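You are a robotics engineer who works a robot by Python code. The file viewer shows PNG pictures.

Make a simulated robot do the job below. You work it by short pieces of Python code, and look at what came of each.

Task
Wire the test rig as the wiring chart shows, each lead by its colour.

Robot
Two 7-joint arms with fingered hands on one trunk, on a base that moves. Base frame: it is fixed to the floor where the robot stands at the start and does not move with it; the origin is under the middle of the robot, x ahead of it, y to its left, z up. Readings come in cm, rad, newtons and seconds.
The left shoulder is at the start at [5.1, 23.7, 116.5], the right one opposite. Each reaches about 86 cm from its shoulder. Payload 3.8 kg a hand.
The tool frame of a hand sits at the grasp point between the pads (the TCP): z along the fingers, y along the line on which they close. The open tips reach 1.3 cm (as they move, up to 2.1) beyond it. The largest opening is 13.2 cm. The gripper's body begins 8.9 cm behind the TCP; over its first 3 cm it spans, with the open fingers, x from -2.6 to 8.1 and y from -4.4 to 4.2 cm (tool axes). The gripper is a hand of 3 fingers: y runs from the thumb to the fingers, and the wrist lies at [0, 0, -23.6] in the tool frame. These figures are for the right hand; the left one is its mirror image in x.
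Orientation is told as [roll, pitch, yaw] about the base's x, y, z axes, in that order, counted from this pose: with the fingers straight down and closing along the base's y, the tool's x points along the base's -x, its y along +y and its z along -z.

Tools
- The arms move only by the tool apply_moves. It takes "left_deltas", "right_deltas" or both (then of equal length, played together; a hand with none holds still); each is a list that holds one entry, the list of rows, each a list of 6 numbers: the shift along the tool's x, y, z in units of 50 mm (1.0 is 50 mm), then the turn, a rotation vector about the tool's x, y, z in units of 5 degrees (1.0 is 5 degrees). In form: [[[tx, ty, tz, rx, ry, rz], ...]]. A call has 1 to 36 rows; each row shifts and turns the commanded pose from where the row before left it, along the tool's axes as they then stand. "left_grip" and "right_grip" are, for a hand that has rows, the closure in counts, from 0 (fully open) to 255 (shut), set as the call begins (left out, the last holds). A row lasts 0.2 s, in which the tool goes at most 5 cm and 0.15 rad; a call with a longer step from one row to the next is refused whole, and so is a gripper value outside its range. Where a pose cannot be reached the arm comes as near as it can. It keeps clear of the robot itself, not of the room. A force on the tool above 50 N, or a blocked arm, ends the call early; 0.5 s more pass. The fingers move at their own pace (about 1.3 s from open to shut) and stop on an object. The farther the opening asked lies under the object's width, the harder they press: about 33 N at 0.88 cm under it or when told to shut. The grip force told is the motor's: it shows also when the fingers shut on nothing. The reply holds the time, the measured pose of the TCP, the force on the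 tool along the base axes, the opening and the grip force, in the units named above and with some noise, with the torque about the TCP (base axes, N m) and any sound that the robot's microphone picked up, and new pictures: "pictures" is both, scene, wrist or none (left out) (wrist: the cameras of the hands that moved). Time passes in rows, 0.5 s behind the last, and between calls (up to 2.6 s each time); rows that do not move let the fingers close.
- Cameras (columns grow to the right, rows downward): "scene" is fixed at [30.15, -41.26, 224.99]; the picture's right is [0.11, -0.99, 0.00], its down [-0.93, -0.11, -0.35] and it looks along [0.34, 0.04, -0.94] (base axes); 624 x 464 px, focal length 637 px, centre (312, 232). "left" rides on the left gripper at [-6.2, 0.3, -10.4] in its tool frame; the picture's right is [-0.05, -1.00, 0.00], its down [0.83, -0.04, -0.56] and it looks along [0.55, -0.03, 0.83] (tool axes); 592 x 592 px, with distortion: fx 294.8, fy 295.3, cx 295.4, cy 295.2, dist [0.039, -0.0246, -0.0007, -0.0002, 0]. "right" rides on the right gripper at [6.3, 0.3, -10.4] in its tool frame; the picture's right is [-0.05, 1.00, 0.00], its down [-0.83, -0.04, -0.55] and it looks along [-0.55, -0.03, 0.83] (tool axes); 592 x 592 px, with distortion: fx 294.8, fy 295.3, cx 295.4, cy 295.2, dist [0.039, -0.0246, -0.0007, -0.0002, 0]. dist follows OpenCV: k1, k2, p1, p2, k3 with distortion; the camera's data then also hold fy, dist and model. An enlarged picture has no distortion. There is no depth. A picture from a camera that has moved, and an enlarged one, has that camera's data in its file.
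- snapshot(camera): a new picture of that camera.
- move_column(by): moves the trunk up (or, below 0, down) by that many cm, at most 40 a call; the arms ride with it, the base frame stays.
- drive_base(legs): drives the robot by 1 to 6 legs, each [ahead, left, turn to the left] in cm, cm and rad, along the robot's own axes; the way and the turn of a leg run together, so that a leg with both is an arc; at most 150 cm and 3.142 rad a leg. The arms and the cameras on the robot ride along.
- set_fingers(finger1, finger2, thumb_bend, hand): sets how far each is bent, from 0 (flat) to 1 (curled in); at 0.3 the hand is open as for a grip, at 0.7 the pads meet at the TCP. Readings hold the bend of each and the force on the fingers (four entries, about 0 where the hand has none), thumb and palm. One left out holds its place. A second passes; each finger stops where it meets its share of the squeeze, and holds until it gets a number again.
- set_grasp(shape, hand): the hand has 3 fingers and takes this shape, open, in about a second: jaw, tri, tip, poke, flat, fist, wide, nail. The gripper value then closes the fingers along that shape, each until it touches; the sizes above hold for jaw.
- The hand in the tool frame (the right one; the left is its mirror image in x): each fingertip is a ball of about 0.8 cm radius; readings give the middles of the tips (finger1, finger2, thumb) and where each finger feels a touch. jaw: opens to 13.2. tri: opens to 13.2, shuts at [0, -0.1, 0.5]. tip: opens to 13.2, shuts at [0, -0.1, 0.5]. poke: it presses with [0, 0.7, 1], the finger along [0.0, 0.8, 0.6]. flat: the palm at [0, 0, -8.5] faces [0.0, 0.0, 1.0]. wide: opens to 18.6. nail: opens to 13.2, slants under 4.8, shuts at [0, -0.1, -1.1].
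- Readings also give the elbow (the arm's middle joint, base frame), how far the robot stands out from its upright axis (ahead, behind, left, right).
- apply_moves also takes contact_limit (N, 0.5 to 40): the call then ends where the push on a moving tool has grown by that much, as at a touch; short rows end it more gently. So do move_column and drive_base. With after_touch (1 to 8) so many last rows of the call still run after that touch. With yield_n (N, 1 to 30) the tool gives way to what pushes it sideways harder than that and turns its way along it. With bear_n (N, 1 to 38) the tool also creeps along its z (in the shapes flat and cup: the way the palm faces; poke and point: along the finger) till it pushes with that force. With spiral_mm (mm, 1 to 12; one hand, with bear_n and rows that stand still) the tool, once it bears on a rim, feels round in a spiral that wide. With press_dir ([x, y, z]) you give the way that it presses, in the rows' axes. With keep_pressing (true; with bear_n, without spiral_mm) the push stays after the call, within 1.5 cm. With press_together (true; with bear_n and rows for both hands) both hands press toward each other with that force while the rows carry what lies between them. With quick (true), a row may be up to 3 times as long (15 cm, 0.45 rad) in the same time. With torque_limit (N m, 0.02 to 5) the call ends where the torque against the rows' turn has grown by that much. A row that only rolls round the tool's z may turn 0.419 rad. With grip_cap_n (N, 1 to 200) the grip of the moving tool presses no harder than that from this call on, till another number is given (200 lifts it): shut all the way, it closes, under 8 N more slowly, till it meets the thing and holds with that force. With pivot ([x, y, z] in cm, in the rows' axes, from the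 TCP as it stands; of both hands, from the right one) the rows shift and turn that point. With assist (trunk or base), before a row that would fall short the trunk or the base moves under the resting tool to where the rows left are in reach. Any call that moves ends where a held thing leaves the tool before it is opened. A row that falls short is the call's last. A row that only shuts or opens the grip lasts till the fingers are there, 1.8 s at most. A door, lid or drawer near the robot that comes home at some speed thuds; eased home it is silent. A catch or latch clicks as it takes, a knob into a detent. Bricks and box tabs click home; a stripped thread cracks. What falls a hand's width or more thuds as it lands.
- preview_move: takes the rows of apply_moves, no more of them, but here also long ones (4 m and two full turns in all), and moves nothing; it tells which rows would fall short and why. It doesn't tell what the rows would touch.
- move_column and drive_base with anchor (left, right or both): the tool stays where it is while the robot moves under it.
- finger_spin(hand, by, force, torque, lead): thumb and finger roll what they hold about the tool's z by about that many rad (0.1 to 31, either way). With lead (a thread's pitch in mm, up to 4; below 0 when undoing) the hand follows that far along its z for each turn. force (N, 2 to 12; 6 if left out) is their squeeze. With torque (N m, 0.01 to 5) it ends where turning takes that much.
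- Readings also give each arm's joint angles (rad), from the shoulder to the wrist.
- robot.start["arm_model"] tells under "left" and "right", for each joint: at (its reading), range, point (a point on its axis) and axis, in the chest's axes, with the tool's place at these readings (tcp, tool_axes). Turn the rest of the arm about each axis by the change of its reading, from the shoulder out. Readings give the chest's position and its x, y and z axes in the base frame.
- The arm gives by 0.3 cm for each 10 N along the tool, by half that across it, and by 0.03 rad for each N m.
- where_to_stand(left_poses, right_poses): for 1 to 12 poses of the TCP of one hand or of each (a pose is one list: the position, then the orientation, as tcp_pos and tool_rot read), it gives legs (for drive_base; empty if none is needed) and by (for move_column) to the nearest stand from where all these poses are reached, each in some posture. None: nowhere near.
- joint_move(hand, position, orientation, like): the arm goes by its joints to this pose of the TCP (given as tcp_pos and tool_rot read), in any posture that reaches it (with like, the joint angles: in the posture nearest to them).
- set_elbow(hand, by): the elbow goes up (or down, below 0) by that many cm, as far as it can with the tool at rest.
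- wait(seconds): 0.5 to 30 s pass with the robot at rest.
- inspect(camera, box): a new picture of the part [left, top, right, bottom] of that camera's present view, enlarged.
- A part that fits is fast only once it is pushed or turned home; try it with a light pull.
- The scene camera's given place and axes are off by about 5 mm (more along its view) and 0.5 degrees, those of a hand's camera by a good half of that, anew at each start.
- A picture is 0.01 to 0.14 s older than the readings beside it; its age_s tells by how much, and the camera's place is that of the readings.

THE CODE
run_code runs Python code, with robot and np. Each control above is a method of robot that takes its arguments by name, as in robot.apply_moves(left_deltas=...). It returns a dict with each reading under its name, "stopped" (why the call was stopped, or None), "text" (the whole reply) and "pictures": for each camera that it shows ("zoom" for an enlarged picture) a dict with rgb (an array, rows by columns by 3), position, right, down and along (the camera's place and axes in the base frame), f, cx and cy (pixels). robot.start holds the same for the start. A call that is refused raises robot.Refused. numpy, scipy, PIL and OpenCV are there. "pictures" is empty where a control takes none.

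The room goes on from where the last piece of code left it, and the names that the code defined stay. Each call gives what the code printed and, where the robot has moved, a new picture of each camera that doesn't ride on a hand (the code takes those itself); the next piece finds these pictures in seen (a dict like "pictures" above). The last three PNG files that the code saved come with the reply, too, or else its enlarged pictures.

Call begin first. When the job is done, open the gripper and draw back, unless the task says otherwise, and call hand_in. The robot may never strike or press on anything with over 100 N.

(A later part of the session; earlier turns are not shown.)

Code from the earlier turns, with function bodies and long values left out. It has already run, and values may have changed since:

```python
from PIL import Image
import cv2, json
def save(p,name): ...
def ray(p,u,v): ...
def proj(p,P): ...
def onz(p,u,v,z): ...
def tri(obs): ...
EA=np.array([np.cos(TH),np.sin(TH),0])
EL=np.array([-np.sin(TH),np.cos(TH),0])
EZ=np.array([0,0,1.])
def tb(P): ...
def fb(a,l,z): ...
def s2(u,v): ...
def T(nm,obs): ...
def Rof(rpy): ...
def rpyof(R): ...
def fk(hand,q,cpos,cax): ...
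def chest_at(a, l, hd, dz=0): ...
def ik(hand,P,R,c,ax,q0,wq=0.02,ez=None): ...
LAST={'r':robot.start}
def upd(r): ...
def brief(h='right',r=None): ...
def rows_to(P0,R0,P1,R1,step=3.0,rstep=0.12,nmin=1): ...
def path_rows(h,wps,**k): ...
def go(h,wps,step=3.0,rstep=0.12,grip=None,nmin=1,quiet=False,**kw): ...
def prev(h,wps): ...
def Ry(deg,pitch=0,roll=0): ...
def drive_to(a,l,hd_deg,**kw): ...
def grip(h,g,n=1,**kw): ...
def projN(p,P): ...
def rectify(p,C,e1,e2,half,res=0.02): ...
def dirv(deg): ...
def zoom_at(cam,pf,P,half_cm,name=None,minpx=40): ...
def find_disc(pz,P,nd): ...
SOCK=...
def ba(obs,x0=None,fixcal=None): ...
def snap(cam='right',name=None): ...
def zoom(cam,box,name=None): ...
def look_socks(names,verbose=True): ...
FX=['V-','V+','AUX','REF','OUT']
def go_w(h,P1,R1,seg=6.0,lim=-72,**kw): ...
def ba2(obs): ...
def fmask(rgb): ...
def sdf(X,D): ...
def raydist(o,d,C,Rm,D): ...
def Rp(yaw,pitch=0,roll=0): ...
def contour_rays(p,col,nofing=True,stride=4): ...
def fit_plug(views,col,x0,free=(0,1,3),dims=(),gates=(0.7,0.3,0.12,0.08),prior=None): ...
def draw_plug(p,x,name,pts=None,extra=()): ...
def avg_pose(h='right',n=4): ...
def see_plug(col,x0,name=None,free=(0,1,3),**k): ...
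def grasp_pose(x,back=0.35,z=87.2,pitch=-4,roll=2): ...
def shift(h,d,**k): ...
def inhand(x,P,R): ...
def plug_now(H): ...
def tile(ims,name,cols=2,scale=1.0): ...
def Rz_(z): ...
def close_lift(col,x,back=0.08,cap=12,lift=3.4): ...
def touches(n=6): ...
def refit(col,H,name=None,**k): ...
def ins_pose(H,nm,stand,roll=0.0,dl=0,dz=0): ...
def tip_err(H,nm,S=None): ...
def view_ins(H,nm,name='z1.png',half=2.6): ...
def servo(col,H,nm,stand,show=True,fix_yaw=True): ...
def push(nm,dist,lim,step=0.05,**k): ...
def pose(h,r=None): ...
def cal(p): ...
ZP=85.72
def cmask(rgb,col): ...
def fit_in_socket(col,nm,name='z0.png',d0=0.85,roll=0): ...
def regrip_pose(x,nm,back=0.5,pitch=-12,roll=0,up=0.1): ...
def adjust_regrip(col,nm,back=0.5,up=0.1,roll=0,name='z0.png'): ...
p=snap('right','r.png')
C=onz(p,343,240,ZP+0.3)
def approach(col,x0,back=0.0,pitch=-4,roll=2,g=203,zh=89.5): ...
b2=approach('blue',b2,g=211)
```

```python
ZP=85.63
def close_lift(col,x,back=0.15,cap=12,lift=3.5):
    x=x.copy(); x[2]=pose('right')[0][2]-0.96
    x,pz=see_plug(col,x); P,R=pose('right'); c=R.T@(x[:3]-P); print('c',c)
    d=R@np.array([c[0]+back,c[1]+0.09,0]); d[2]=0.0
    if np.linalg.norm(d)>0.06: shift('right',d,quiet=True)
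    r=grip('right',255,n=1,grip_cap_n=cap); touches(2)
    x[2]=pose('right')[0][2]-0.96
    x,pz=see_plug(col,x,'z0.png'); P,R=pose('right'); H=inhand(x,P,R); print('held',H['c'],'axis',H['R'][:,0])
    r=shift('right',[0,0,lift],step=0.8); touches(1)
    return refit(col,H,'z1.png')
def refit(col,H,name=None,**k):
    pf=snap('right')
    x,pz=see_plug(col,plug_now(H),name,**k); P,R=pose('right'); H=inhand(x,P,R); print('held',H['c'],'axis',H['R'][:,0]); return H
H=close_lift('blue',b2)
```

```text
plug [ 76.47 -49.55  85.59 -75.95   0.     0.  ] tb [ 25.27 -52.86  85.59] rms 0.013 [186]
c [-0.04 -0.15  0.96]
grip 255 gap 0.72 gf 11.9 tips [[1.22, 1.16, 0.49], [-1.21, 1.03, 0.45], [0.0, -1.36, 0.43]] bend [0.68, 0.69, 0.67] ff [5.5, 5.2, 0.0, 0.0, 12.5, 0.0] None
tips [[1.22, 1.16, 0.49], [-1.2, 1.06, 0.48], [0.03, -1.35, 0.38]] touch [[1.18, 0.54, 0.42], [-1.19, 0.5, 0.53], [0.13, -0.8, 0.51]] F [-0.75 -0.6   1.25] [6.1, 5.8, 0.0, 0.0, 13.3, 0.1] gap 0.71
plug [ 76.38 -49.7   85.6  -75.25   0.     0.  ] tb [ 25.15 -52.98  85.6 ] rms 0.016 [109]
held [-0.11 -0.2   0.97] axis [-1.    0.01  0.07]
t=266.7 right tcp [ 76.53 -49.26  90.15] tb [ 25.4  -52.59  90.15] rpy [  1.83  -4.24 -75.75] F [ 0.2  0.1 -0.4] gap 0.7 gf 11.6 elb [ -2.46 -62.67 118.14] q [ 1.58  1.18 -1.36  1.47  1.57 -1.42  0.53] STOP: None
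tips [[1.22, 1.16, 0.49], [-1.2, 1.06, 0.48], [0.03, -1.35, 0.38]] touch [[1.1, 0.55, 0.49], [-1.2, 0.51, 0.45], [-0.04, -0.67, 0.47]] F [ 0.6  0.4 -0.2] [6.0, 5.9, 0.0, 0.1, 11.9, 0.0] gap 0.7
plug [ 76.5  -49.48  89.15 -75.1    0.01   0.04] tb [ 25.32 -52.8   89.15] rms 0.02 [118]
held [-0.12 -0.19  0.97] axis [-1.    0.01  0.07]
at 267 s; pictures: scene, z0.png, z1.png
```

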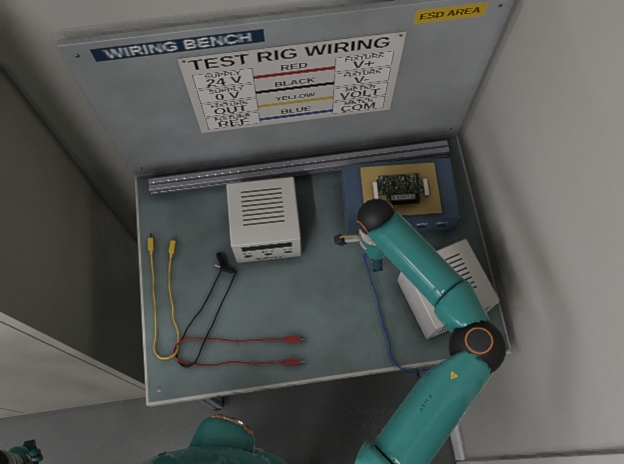

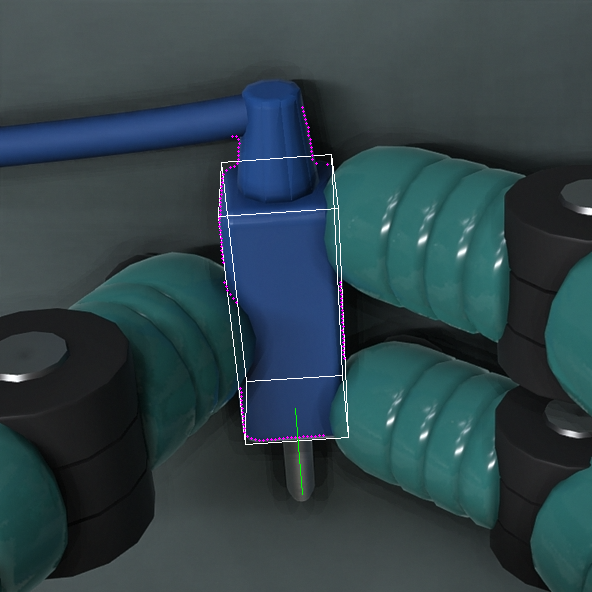

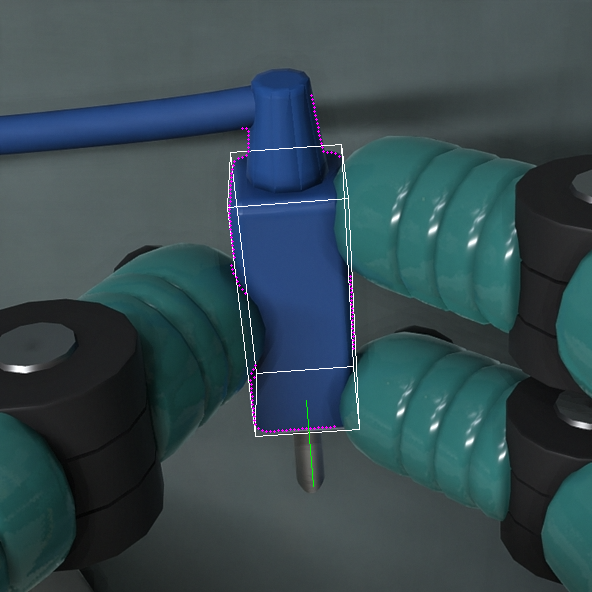

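```python
P,R=ins_pose(H,'REF',1.2,roll=-2)
go('right',[(fb(24,-49,92),None)],step=1.5,quiet=True)
go('right',[(None,R)],rstep=0.1,quiet=True)
H=refit('blue',H,'z0.png'); P,R=ins_pose(H,'REF',1.2,roll=-2)
r=go('right',[(P+12*dirv(100.9)+[0,0,1.5],R),(P+[0,0,1.5],R),(P,R)],step=0.8,contact_limit=3)
upd(robot.wait(seconds=0.5)); H=refit('blue',H,'z0.png'); Q=look_socks(FX); pz=view_ins(H,'REF'); save(snap(),'r.png'); touches(1)
```

```text
plug [ 74.36 -46.36  91.01  10.36  -0.09  -1.9 ] tb [ 24.04 -49.24  91.01] rms 0.014 [119]
held [-0.11 -0.21  0.97] axis [-1.   -0.    0.07]
t=279.9 right tcp [ 80.18 -60.39  90.15] tb [ 26.12 -64.29  90.15] rpy [-0.23 -4.13 11.12] F [0.4 0.4 0.7] gap 0.6 gf 11.9 elb [ -5.22 -64.99 117.78] q [ 1.48  1.28 -1.29  1.2   1.67 -1.36 -1.38] STOP: None
plug [ 80.39 -60.55  89.24   9.77   0.09  -1.92] tb [ 26.28 -64.49  89.24] rms 0.02 [55]
held [-0.13 -0.22  0.97] axis [-1.   -0.02  0.07]
   V- [ 81.78 -46.47  89.26] d [ 0.02 -0.08 -0.06] 0.907 0.006
   REF [ 84.33 -59.74  89.25] d [ 0.02 -0.08 -0.07] 0.912 0.009
tip px [282.44 274.14] sock px [309.66 367.87] err [-1.11 -0.19 -0.07] -1.1163278136149604 0.08636319554662372
tips [[1.15, 1.06, 0.47], [-1.22, 1.02, 0.53], [-0.03, -1.34, 0.42]] touch [[1.2, 0.53, 0.49], [-1.05, 0.55, 0.56], [0.02, -0.71, 0.6]] F [-0.8 -0.7  0.7] [6.2, 5.7, 0.0, 0.0, 11.8, 0.0] gap 0.6
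at 281 s; pictures: scene, z0.png, z1.png, r.png
```

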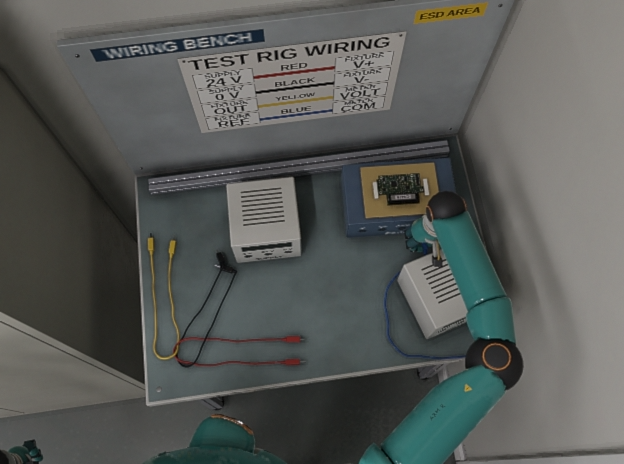

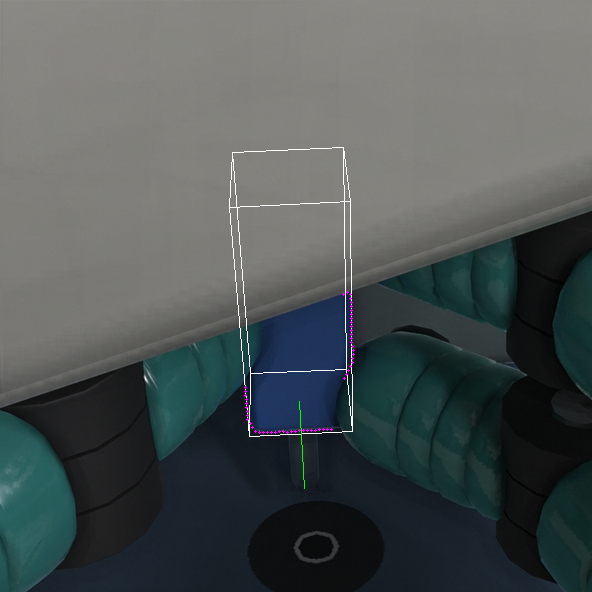

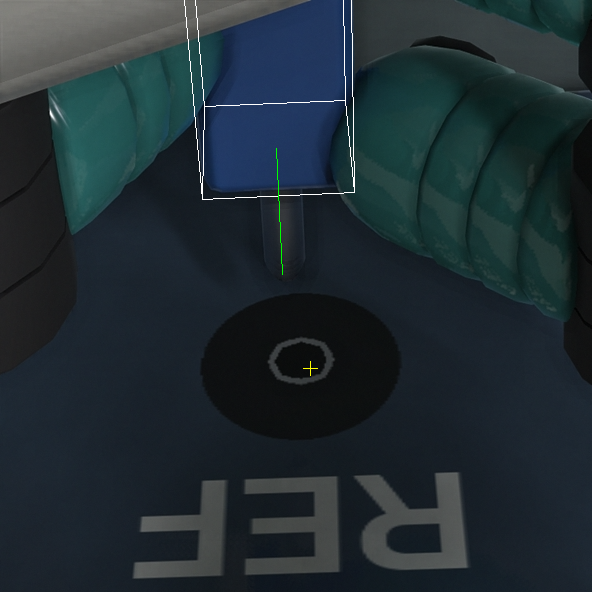

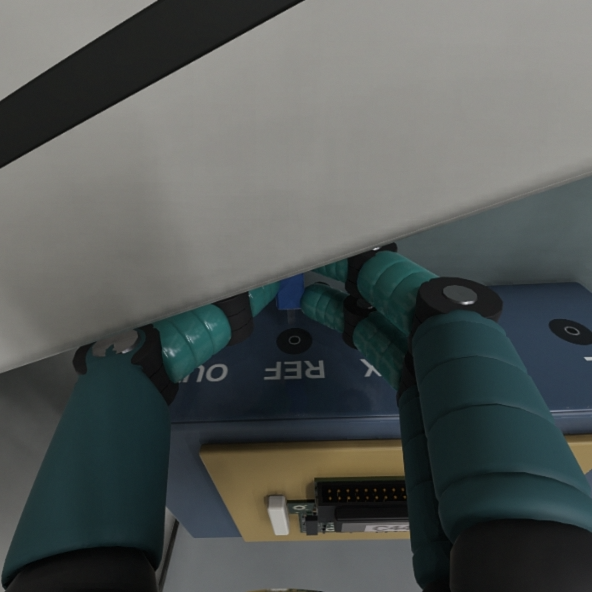

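```python
e,ey,ep=tip_err(H,'REF',Q['REF']); print(e)
nd=SOCK['REF'][1]
shift('right',(-0.45-e[0])*dirv(nd)-e[1]*dirv(nd+90)-e[2]*EZ,step=0.3,contact_limit=3,quiet=True)
view_ins(H,'REF','z0.png')
r=push('REF',1.0,3.0)
view_ins(H,'REF','z1.png'); print(r.get('right_touch'))
```

```text
[-1.1  -0.12 -0.04]
tip px [296.14 298.76] sock px [302.17 343.81] err [-0.48 -0.03 -0.08] -1.0851265815521263 0.06469567098415215
moved 0.53 F(n,l,z) [-1.43 -0.54 -0.3 ] ff [7.0, 5.5, 0.0, 0.0, 12.7, 0.0] gap 0.68 stopped in row 18 (right hand): the forc []
tip px [304.26 331.08] sock px [293.71 312.1 ] err [0.1  0.09 0.14] -1.0761855634334392 0.04560517570419408
[[1.22, 0.48, 0.42], [-1.08, 0.35, 0.52], [0.02, -0.81, 0.56]]
at 286 s; pictures: scene, z0.png, z1.png
```

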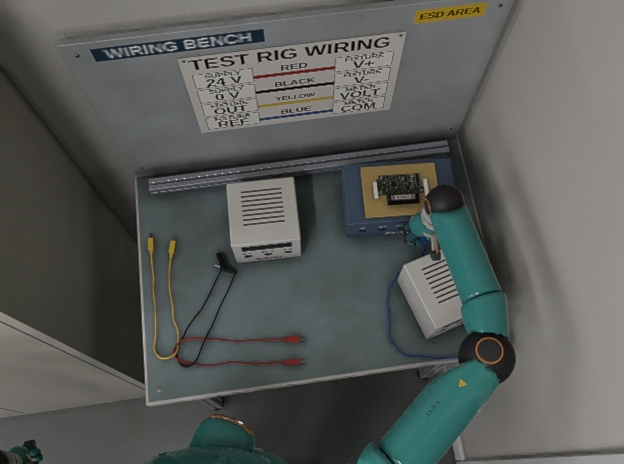

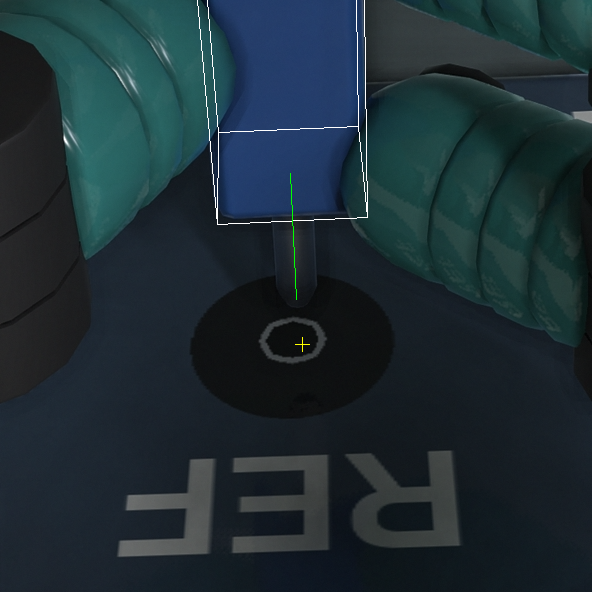

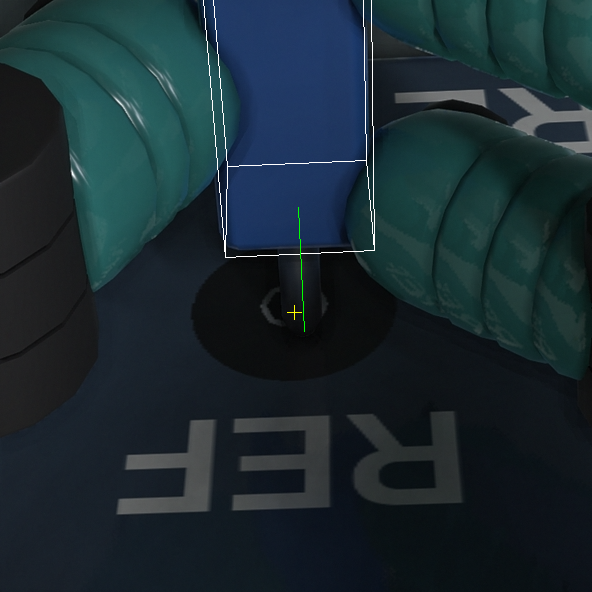

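```python
def retry(nm,dl,dz,backoff=0.4,dist=1.0,lim=3.0):
    nd=SOCK[nm][1]; P,R=pose('right')
    go('right',[(P-backoff*dirv(nd),None),(P-backoff*dirv(nd)+dl*dirv(nd+90)+dz*EZ,None)],step=0.2,quiet=True)
    view_ins(H,nm,'z0.png')
    r=push(nm,dist,lim); view_ins(H,nm,'z1.png'); print(r.get('right_touch'))
retry('REF',-0.07,-0.27,dist=1.1)
```

```text
tip px [298.86 295.98] sock px [291.97 341.93] err [-0.28  0.07 -0.29] -1.0192208747221834 0.06821302685599646
moved 0.94 F(n,l,z) [-2.07 -0.72  0.5 ] ff [6.7, 4.5, 0.1, 0.1, 12.1, 0.0] gap 0.65 stopped in row 22 (right hand): the forc []
tip px [298.79 343.9 ] sock px [300.69 300.54] err [ 0.65 -0.05 -0.14] -1.1776238796471112 0.07893949054837124
[[1.18, 0.5, 0.49], [-1.1, 0.37, 0.41], [0.03, -0.82, 0.5]]
at 292 s; pictures: scene, z0.png, z1.png
```

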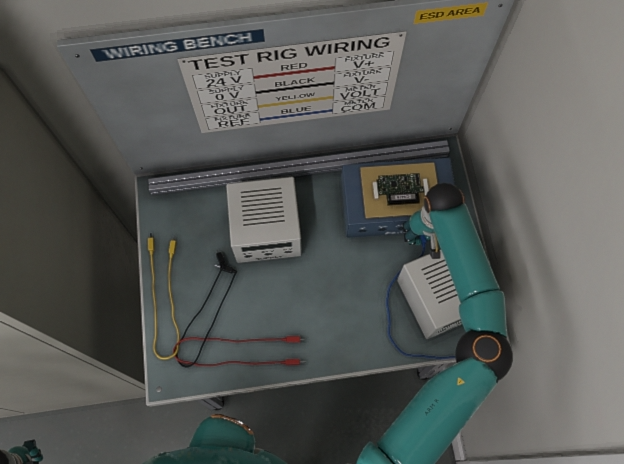

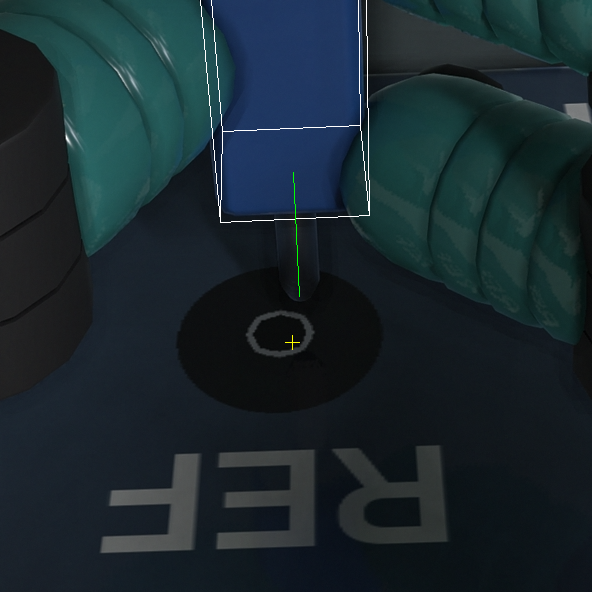

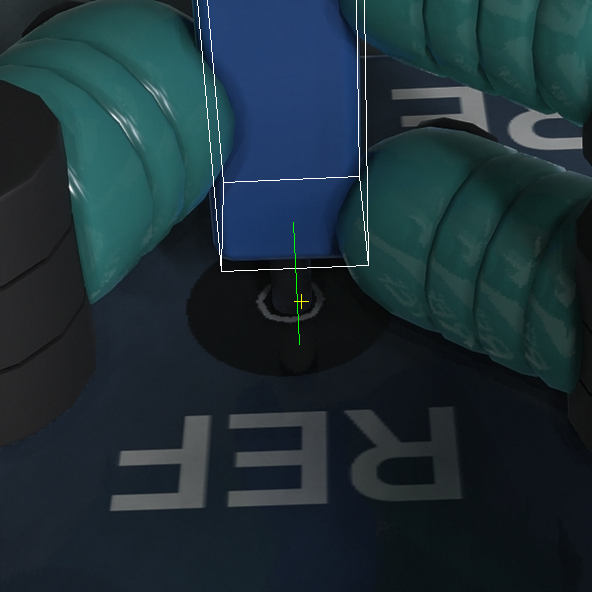

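```python
def unload(nm,thr=1.5):
    nd=SOCK[nm][1]
    for i in range(5):
        F=np.array(LAST['r']['right_wrist_force'])@dirv(nd)
        if abs(F)<thr: break
        shift('right',np.clip(F*0.05,-0.4,0.4)*dirv(nd),step=0.15,quiet=True); upd(robot.wait(seconds=0.5))
    print('unloaded F',round(np.array(LAST['r']['right_wrist_force'])@dirv(nd),1))
r=push('REF',0.7,7.0); print(r.get('right_touch'))
unload('REF')
grip('right',215,n=2)
x,pz=fit_in_socket('blue','REF','z0.png',roll=-2); P,R=pose('right'); print(R.T@(x[:3]-P)); save(pz,'z1.png')
```

```text
moved 0.38 F(n,l,z) [-5.65 -0.24 -0.6 ] ff [6.9, 4.7, 0.0, 0.0, 12.1, 0.0] gap 0.71  []
[[1.23, 0.57, 0.51], [-1.16, 0.46, 0.53], [-0.11, -0.77, 0.49]]
unloaded F -1.1
grip 215 gap 2.14 gf 0.1 tips [[1.25, 1.88, 0.44], [-1.16, 1.84, 0.47], [0.01, -1.92, 0.39]] bend [0.64, 0.64, 0.63] ff [0.0, 0.0, 0.0, 0.0, 0.1, 0.0] None
plug [ 82.17 -60.04  89.31   9.2    0.    -2.  ] tb [ 28.13 -64.45  89.31] rms 0.016 [191]
depth 0.74 lat 0.04 yaw -1.7
[ 0.07 -0.19  0.89]
at 298 s; pictures: scene, z0.png, z1.png
```

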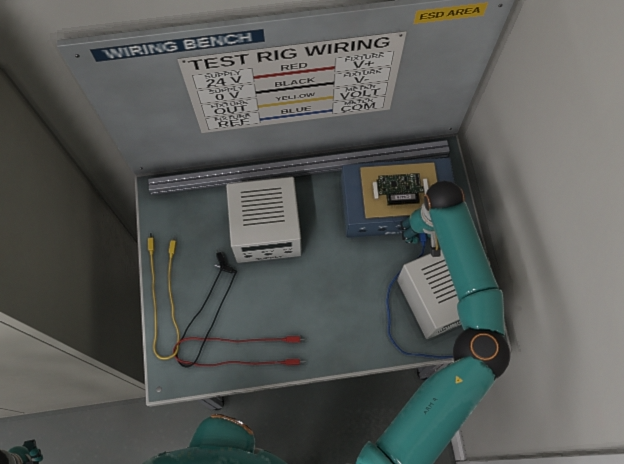

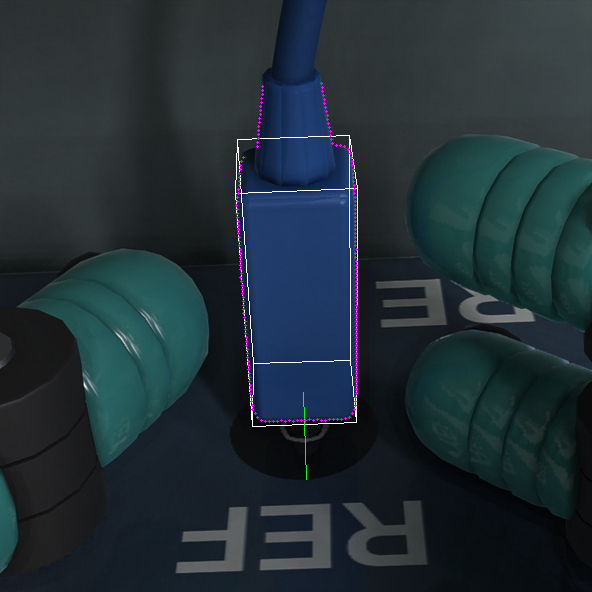

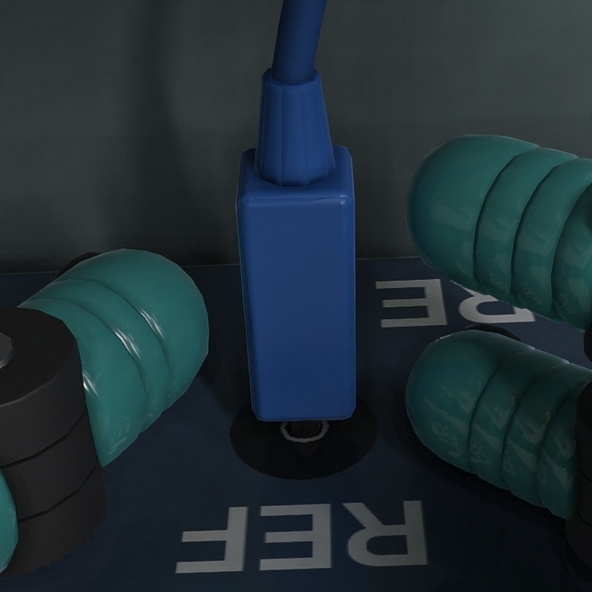

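```python
def regrip(col,nm,x,back=0.55,pitch=-12,roll=0,proll=0):
    P,R=regrip_pose(x,nm,back=back,pitch=pitch,roll=roll)
    r=go('right',[(P,R)],step=0.3,rstep=0.04,contact_limit=3,quiet=True); print(r['stopped'])
    for i in range(3):
        d,x=adjust_regrip(col,nm,back=back,roll=proll)
        if np.linalg.norm(d)<0.14: return True
        if np.linalg.norm(d)>0.7: return False
        shift('right',d*(1 if i==0 else 0.7),step=0.2,quiet=True,contact_limit=3)
    return np.linalg.norm(d)<0.22
def push_home(col,nm,proll=0,dist=1.4):
    r=grip('right',255,n=1,grip_cap_n=14); print(r.get('right_touch'),r['right_wrist_force'])
    r=push(nm,dist,13.0,step=0.08); print(r.get('right_touch'))
    x,pz=fit_in_socket(col,nm,'z1.png',d0=1.35,roll=proll); return r
if regrip('blue','REF',x,back=0.58,pitch=-7,roll=-1,proll=-2):
    r=push_home('blue','REF',-2)
```

```text
None
plug [ 82.26 -60.06  89.31   9.07   0.    -2.  ] tb [ 28.22 -64.49  89.31] rms 0.015 [182]
depth 0.82 lat -0.0 yaw -1.8
adj [ 0.05 -0.04 -0.09]
grip 255 gap 1.02 gf 13.8 tips [[1.18, 1.18, 0.48], [-1.18, 1.06, 0.52], [0.0, -1.23, 0.22]] bend [0.69, 0.69, 0.66] ff [5.8, 5.8, 0.0, 0.0, 10.7, 0.0] None
[[0.87, 0.55, 0.52], [-1.03, 0.54, 0.53], [-0.01, -0.71, 0.33]] [-1.2, 0.6, 0.0]
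moved 0.76 F(n,l,z) [-3.83  0.23  0.3 ] ff [6.3, 6.5, 0.0, 0.0, 11.8, 0.0] gap 0.92 stopped in row 18 (right hand): the forc ['heard: snap']
[[0.94, 0.5, 0.47], [-1.14, 0.53, 0.52], [0.0, -0.67, 0.31]]
plug [ 82.78 -59.97  89.31  10.81   0.    -2.  ] tb [ 28.74 -64.54  89.31] rms 0.016 [108]
depth 1.35 lat -0.01 yaw -0.1
at 305 s; pictures: scene, z0.png, z1.png
```

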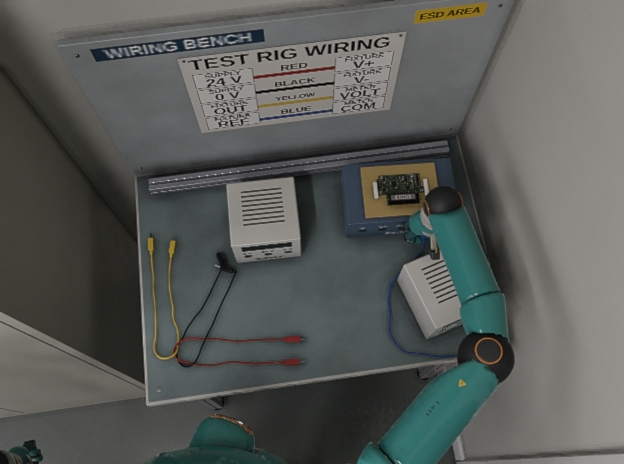

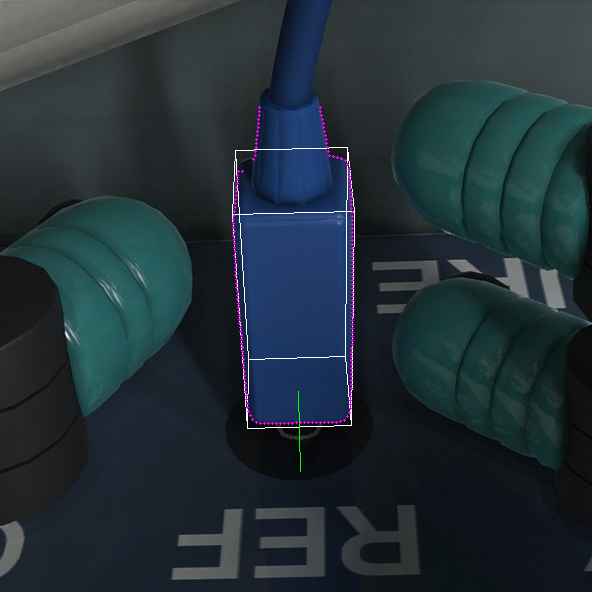

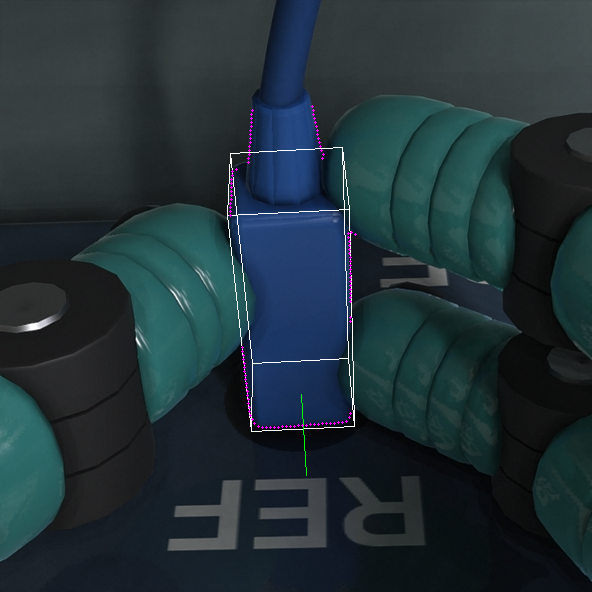

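```python
def pull_release(nm,g=214):
    nd=SOCK[nm][1]; unload(nm)
    shift('right',-0.15*dirv(nd),step=0.1,quiet=True); r=upd(robot.wait(seconds=0.5)); print('pull F',round(np.array(r['right_wrist_force'])@dirv(nd),1),[l for l in r['text'].split('\n') if 'heard' in l])
    shift('right',0.12*dirv(nd),step=0.1,quiet=True)
    grip('right',g,n=2)
    r=shift('right',-0.3*dirv(nd)+[0,0,2.5],step=0.7,contact_limit=3)
    return r
def top_check(nm,name='z0.png',fw=3.0,side=2.0):
    S,nd=SOCK[nm]
    shift('right',[0,0,102-pose('right')[0][2]],step=2,contact_limit=4,quiet=True)
    go('right',[(S+[0,0,13]+fw*dirv(nd)+side*dirv(nd+90),Ry(nd,0,0))],step=1.5,contact_limit=4)
    upd(robot.wait(seconds=0.5)); pf=snap('right','r.png'); return zoom_at('right',pf,S-1*dirv(nd),3,name)
r=push('REF',0.4,7.0,step=0.08)
r=pull_release('REF')
if not r['stopped']: top_check('REF')
```

```text
moved 0.03 F(n,l,z) [-3.44 -0.97  0.3 ] ff [6.0, 6.0, 0.0, 0.1, 12.5, 0.1] gap 0.87 stopped in row 5 (right hand): the force []
unloaded F -1.5
pull F 1.6 []
grip 214 gap 2.1 gf 0.1 tips [[1.19, 1.79, 0.56], [-1.27, 1.9, 0.53], [-0.06, -1.95, 0.36]] bend [0.64, 0.64, 0.63] ff [0.0, 0.0, 0.0, 0.0, 0.0, 0.1] None
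t=311.8 right tcp [ 81.79 -59.96  92.34] tb [ 27.79 -64.28  92.34] rpy [-1.03 -6.99 11.4 ] F [0.4 0.3 0.4] gap 2.17 gf 0.0 elb [ -4.78 -64.62 117.97] q [ 1.5   1.26 -1.24  1.18  1.62 -1.38 -1.37] STOP: None
t=318.9 right tcp [ 86.6  -57.23 102.31] tb [ 33.13 -62.85 102.31] rpy [ 0.11 -0.4  10.43] F [ 0.4 -0.2  0.5] gap 2.17 gf 0.0 elb [  5.86 -51.36 121.67] q [ 1.83  0.79 -1.25  0.22  1.54 -1.71 -1.79] STOP: None
at 319 s; pictures: scene, r.png, z0.png
```

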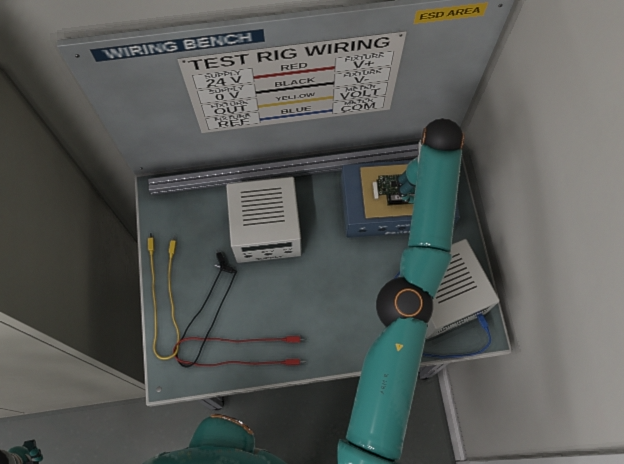

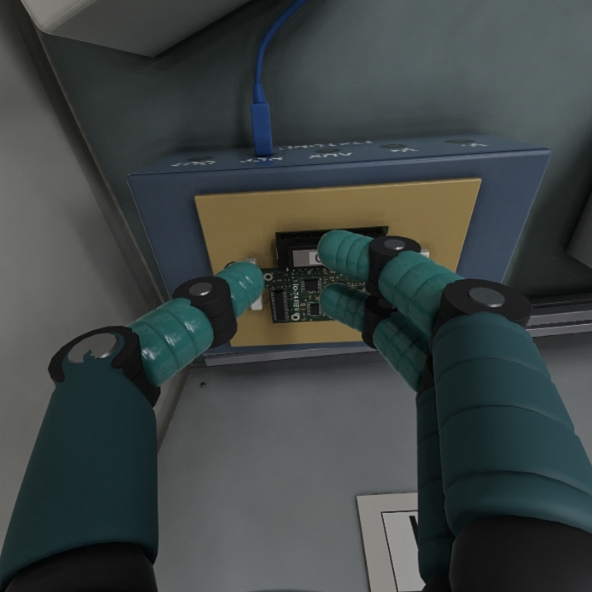

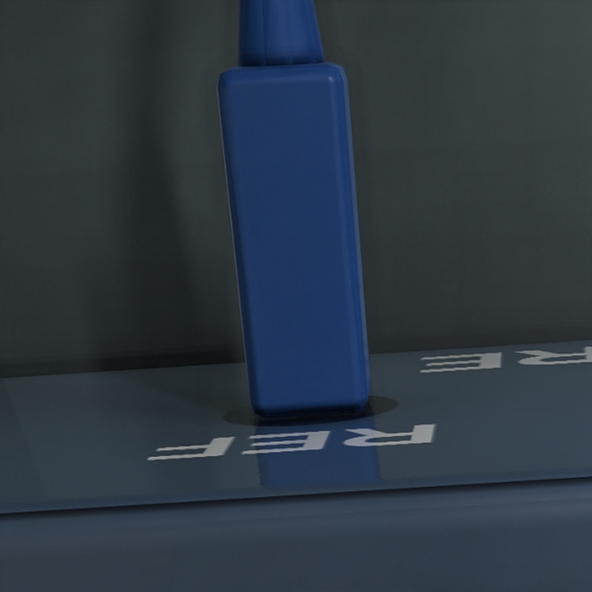

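```python
go_w('right',fb(24,-50,104),Ry(10),seg=15)
go_w('right',fb(22,-21,100),Ry(20),seg=15,grip=120)
upd(robot.wait(seconds=0.5)); p=snap('right','r.png'); pk=zoom_at('right',p,fb(24,-19.5,86),6,'z0.png')
zoom_at('right',p,fb(10,-13,86),9,'z1.png');
```

```text
t=322.0 right tcp [ 74.62 -46.79 104.25] tb [ 24.18 -49.72 104.25] rpy [-0.34 -0.06 10.31] F [-0.2 -0.7  0.4] gap 2.17 gf 0.1 elb [ -2.98 -62.09 122.93] q [ 1.74  1.21 -1.18  1.46  1.72 -1.72 -0.96] STOP: None
t=324.9 right tcp [ 65.06 -19.27 100.17] tb [ 21.89 -20.68 100.17] rpy [-0.06 -0.11 20.17] F [ 0.5  0.9 -0.7] gap 6.95 gf 0.1 elb [  7.22 -46.92 121.65] q [ 1.86  0.64 -1.25  1.52  1.69 -1.63 -0.51] STOP: None
at 325 s; pictures: scene, r.png, z0.png
```

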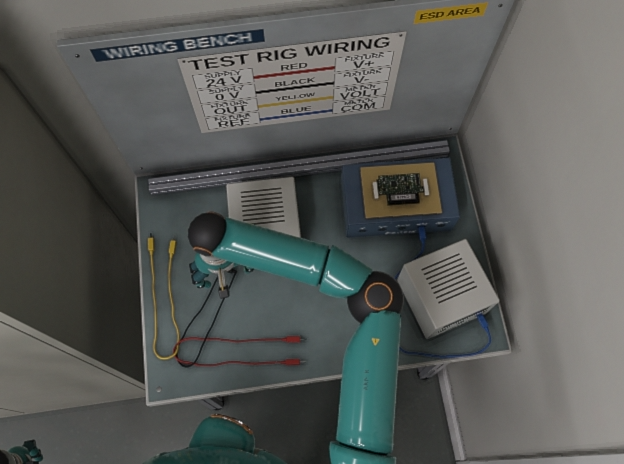

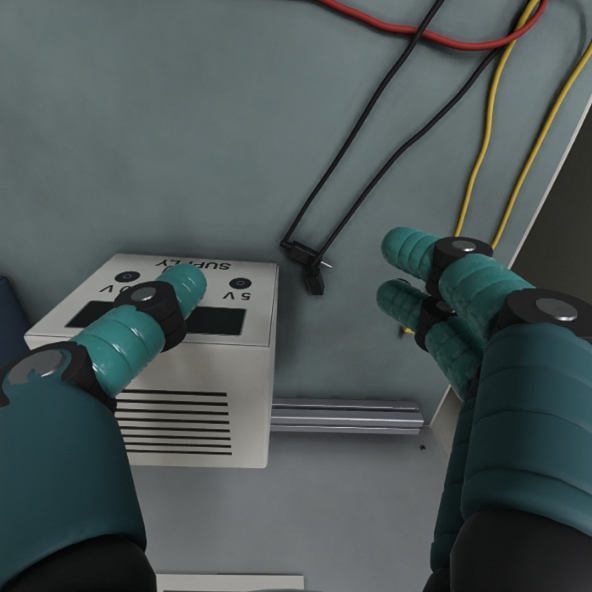

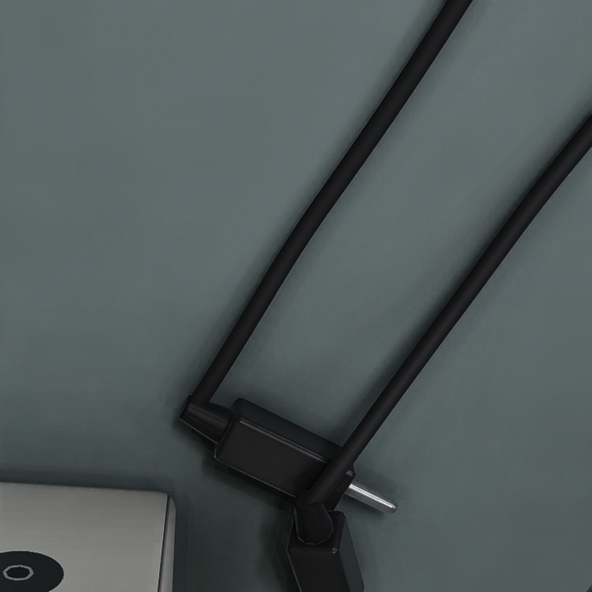

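```python
ZT=85.05
def ortho(p,a0,a1,l0,l1,z,name=None,res=0.04,grid=2):
    # picture of the plane z, robot's view: up = ahead, left = left
    C=fb((a0+a1)/2,(l0+l1)/2,z); im,g1,g2=rectify(p,C,-EL,-EA,((l1-l0)/2,(a1-a0)/2),res); im=np.ascontiguousarray(im)
    im=np.clip(im.astype(float)*1.5,0,255).astype(np.uint8)
    for a in np.arange(np.ceil(a0/grid)*grid,a1,grid):
        y=int((a1-a)/res); cv2.line(im,(0,y),(12,y),(255,255,255),1); cv2.putText(im,f'{a:.0f}',(14,y+4),0,0.4,(255,255,255),1)
        for l in np.arange(np.ceil(l0/grid)*grid,l1,grid): cv2.circle(im,(int((l1-l)/res),y),1,(255,255,255),-1)
    for l in np.arange(np.ceil(l0/grid)*grid,l1,grid):
        x_=int((l1-l)/res); cv2.line(im,(x_,0),(x_,10),(255,255,255),1); cv2.putText(im,f'{l:.0f}',(x_-12,24),0,0.4,(255,255,255),1)
    if name: Image.fromarray(im).save(name)
    return im
pz=zoom('right',[230,20,530,320]); ortho(pz,10,34,-32,-8,ZT+0.25,'o.png')
for uv in [(470,0),(400,105),(330,200),(290,255),(205,400)]: print('k2',tb(onz(pk,*uv,ZT+0.25)))
for uv in [(590,128),(520,215),(440,320),(360,435)]: print('k1',tb(onz(pk,*uv,ZT+0.25)))
```

```text
k2 [ 18.63 -16.68  85.3 ]
k2 [ 20.49 -17.75  85.3 ]
k2 [ 22.32 -18.93  85.3 ]
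k2 [ 23.45 -19.66  85.3 ]
k2 [ 26.71 -21.3   85.3 ]
k1 [ 20.73 -14.02  85.3 ]
k1 [ 22.44 -15.09  85.3 ]
k1 [ 24.68 -16.4   85.3 ]
k1 [ 27.39 -17.82  85.3 ]
at 325 s; pictures: o.png
```

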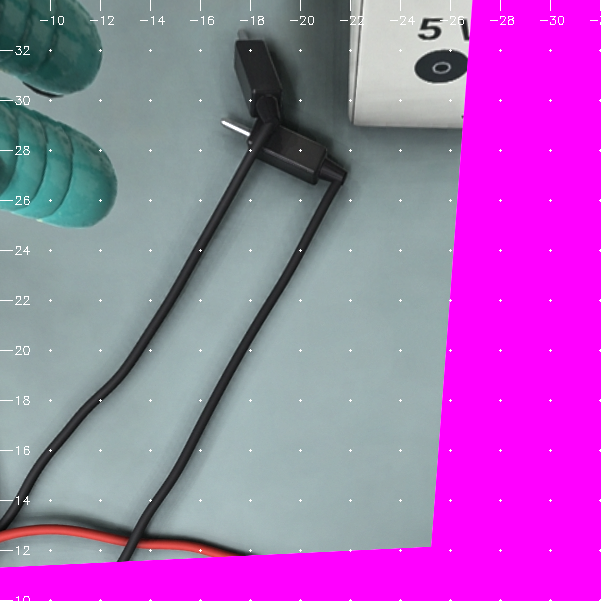

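```python
THB=np.array([0.0,-7.44,0.44])
def thumb_pose(X,yaw=14.65,roll=10,pitch=0):
    R=Ry(yaw,pitch,roll); return np.array(X)-R@THB,R
X=fb(22.3,-18.85,ZT+0.4+0.8)
go('right',[thumb_pose(X+[0,0,12])],grip=0)
go('right',[thumb_pose(X+[0,0,1.2])],step=1.5,contact_limit=3); upd(robot.wait(seconds=0.5))
p=snap('right','r.png'); P,R=pose('right'); print(tb(P+R@np.array(LAST['r']['right_fingertips'][2])))
pz=zoom_at('right',p,X,5); draw_plug(pz,[0,0,0,0,0,0],'z0.png',extra=[X,X-[0,0,1.0],P+R@THB]);
```

```text
t=326.6 right tcp [ 63.1  -10.54  99.9 ] tb [ 22.2  -11.74  99.9 ] rpy [ 9.97  0.11 15.01] F [-0.4  0.3  0.5] gap 13.19 gf 0.0 elb [  8.42 -42.31 120.09] q [ 1.86  0.49 -1.21  1.4   1.71 -1.5  -0.39] STOP: None
t=331.2 right tcp [ 63.15 -10.5   89.07] tb [ 22.26 -11.71  89.07] rpy [10.03  0.17 14.5 ] F [-0.4  0.2 -0.3] gap 13.19 gf 0.1 elb [  8.7  -42.16 114.55] q [ 1.71  0.44 -1.31  1.4   1.57 -1.35 -0.39] STOP: None
[ 22.29 -18.89  87.5 ]
at 332 s; pictures: scene, r.png, z0.png
```

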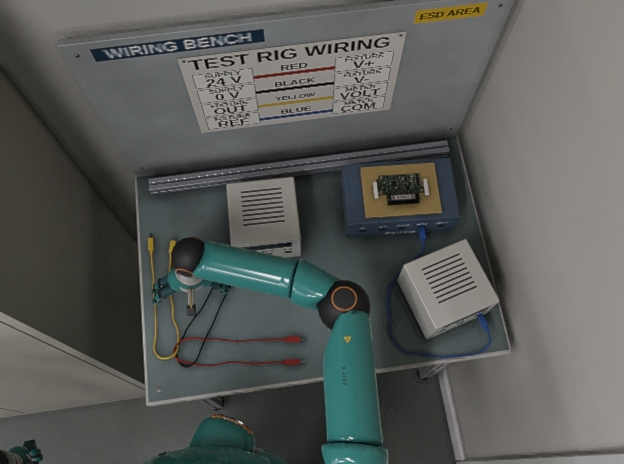

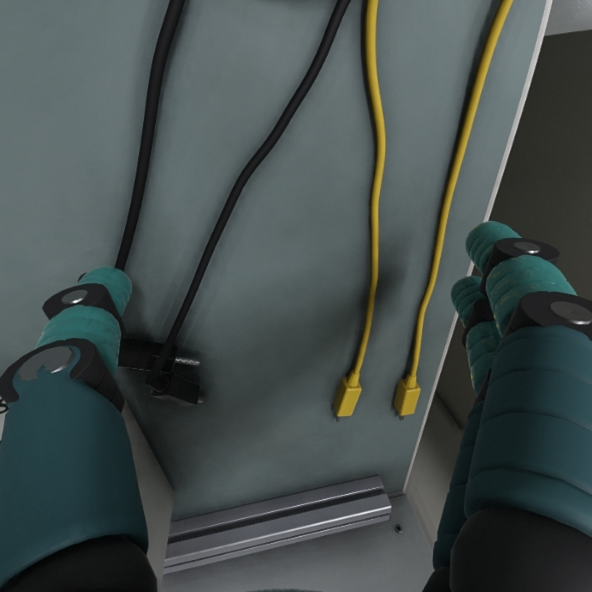

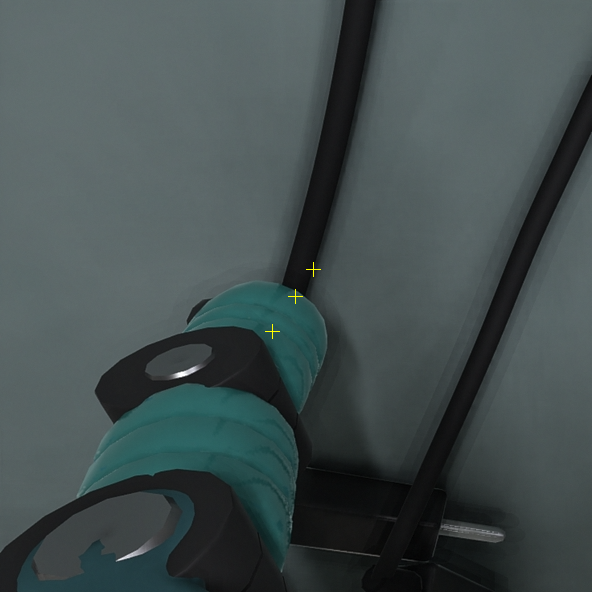

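```python
shift('right',-0.08*EL+[0,0,-0.7],step=0.4,quiet=True)
r=shift('right',[0,0,-1.0],step=0.08,contact_limit=2.0); print(r.get('right_touch'),r['right_finger forces'])
shift('right',[0,0,-0.08],quiet=True); touches(1)
P,R=pose('right'); print('ball z',(P+R@THB)[2])
r=go('right',[(P-1.4*EA-4.2*EL,None)],step=0.4); touches(1); p=snap('right','r.png')
```

```text
t=334.8 right tcp [ 63.02 -10.45  87.76] tb [ 22.15 -11.63  87.76] rpy [ 9.85  0.06 14.44] F [0.6 1.3 0.9] gap 13.19 gf 0.1 elb [  8.71 -41.79 113.53] q [ 1.69  0.43 -1.32  1.4   1.55 -1.34 -0.39] STOP: stopped in row 9 (right hand): the force on the tool changed by as much as was asked; the commanded pose now lies on the row's line, as far along as the tool got
None [0.0, 0.0, 0.0, 0.0, 0.0, 0.0]
tips [[1.2, 7.41, 0.5], [-1.24, 7.45, 0.47], [-0.01, -7.49, 0.39]] touch [[nan, nan, nan], [nan, nan, nan], [nan, nan, nan]] F [0.5 0.3 2. ] [0.0, 0.0, 0.0, 0.0, 0.0, 0.1] gap 13.07
ball z 86.053113652505
t=338.5 right tcp [ 62.61 -14.93  87.83] tb [ 20.62 -15.86  87.83] rpy [10.08  0.06 14.5 ] F [ 0.3  0.2 -0.2] gap 13.14 gf 0.0 elb [  7.6  -47.13 113.42] q [ 1.64  0.57 -1.31  1.57  1.53 -1.34 -0.36] STOP: None
tips [[1.2, 7.41, 0.5], [-1.24, 7.45, 0.47], [-0.01, -7.49, 0.39]] touch [[nan, nan, nan], [nan, nan, nan], [nan, nan, nan]] F [-0.1  0.  -0.9] [0.1, 0.1, 0.0, 0.0, 0.1, 0.0] gap 13.14
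at 339 s; pictures: scene, r.png
```

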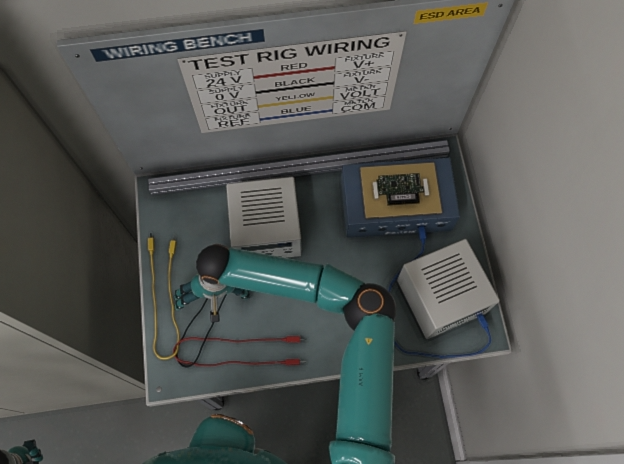

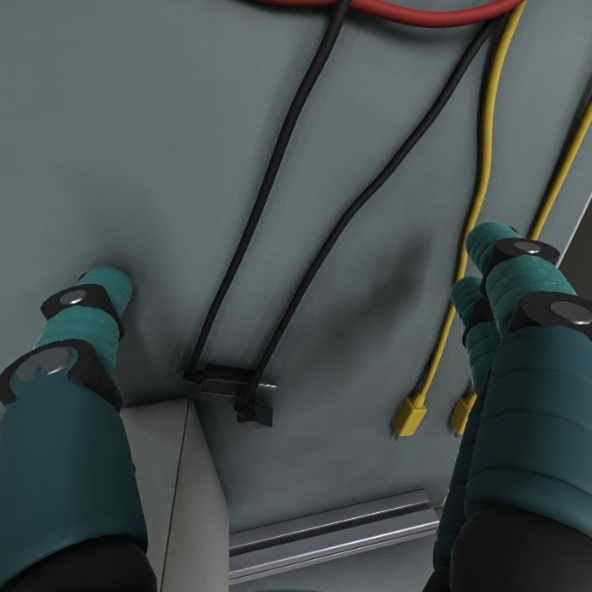

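```python
def thumb_down(X,yaw=14.65,roll=10,pitch=0,zh=2.0):
    X=np.array([X[0],X[1],ZT+0.8])
    go('right',[thumb_pose(X+[0,0,zh],yaw,roll,pitch)],step=1.5,quiet=True)
    go('right',[thumb_pose(X+[0,0,0.5],yaw,roll,pitch)],step=0.5,quiet=True,contact_limit=4)
    for i in range(3):
        r=shift('right',[0,0,-0.6],step=0.08,contact_limit=2.5,quiet=True); P,R=pose('right')
        print('ball',tb(P+R@THB),r.get('right_touch'),r['right_finger forces'],r['right_wrist_force'])
        if r.get('right_touch') and r['right_touch'][2] is not None: break
shift('right',[0,0,2],quiet=True)
thumb_down(fb(22.2,-17.1,0))
P,R=pose('right')
r=go('right',[(P-1.4*EA-4.5*EL,None)],step=0.3); touches(1); p=snap('right','r.png')
```

```text
ball [ 22.33 -17.03  85.76] [None, None, [-0.05, -7.82, 1.13]] [0.1, 0.1, 0.0, 0.0, 1.2, 0.1] [0.2, 0.0, 1.5]
t=347.8 right tcp [ 62.43 -13.5   87.55] tb [ 20.81 -14.43  87.55] rpy [ 9.85 -0.11 14.55] F [-1.1 -0.7  1. ] gap 13.2 gf 0.0 elb [  7.76 -45.21 113.2 ] q [ 1.65  0.53 -1.31  1.53  1.52 -1.34 -0.36] STOP: None
tips [[1.2, 7.41, 0.5], [-1.24, 7.45, 0.47], [-0.05, -7.56, 0.4]] touch [[nan, nan, nan], [nan, nan, nan], [0.03, -7.69, 1.17]] F [ 1.4 -0.4  0.4] [0.0, 0.0, 0.1, 0.0, 1.0, 0.0] gap 13.2
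at 348 s; pictures: scene, r.png
```

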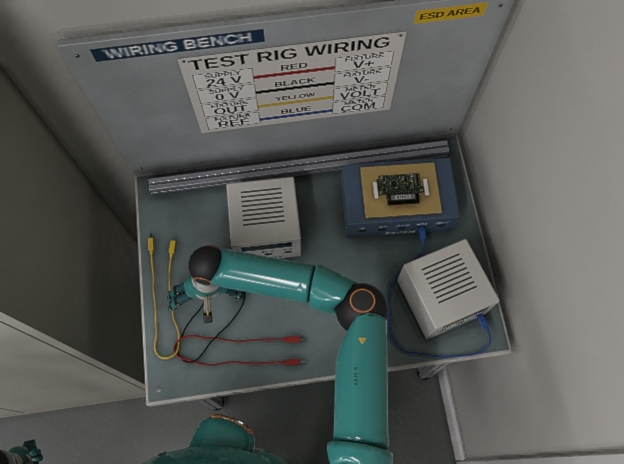

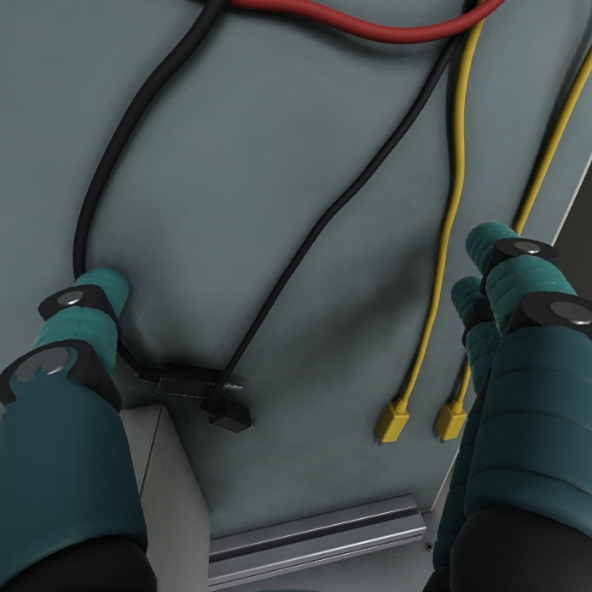

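```python
P,R=pose('right')
r=go('right',[(P-1.5*EA-4.5*EL,None)],step=0.3); p=snap('right','r.png'); zoom('scene',[150,235,300,385],'z0.png');
```

```text
t=351.8 right tcp [ 62.05 -18.18  87.47] tb [ 19.26 -18.86  87.47] rpy [ 9.63 -0.11 14.55] F [0.1 1.8 2.4] gap 13.2 gf 0.1 elb [  6.32 -49.68 113.73] q [ 1.62  0.67 -1.31  1.68  1.52 -1.33 -0.35] STOP: None
at 352 s; pictures: scene, r.png, z0.png
```

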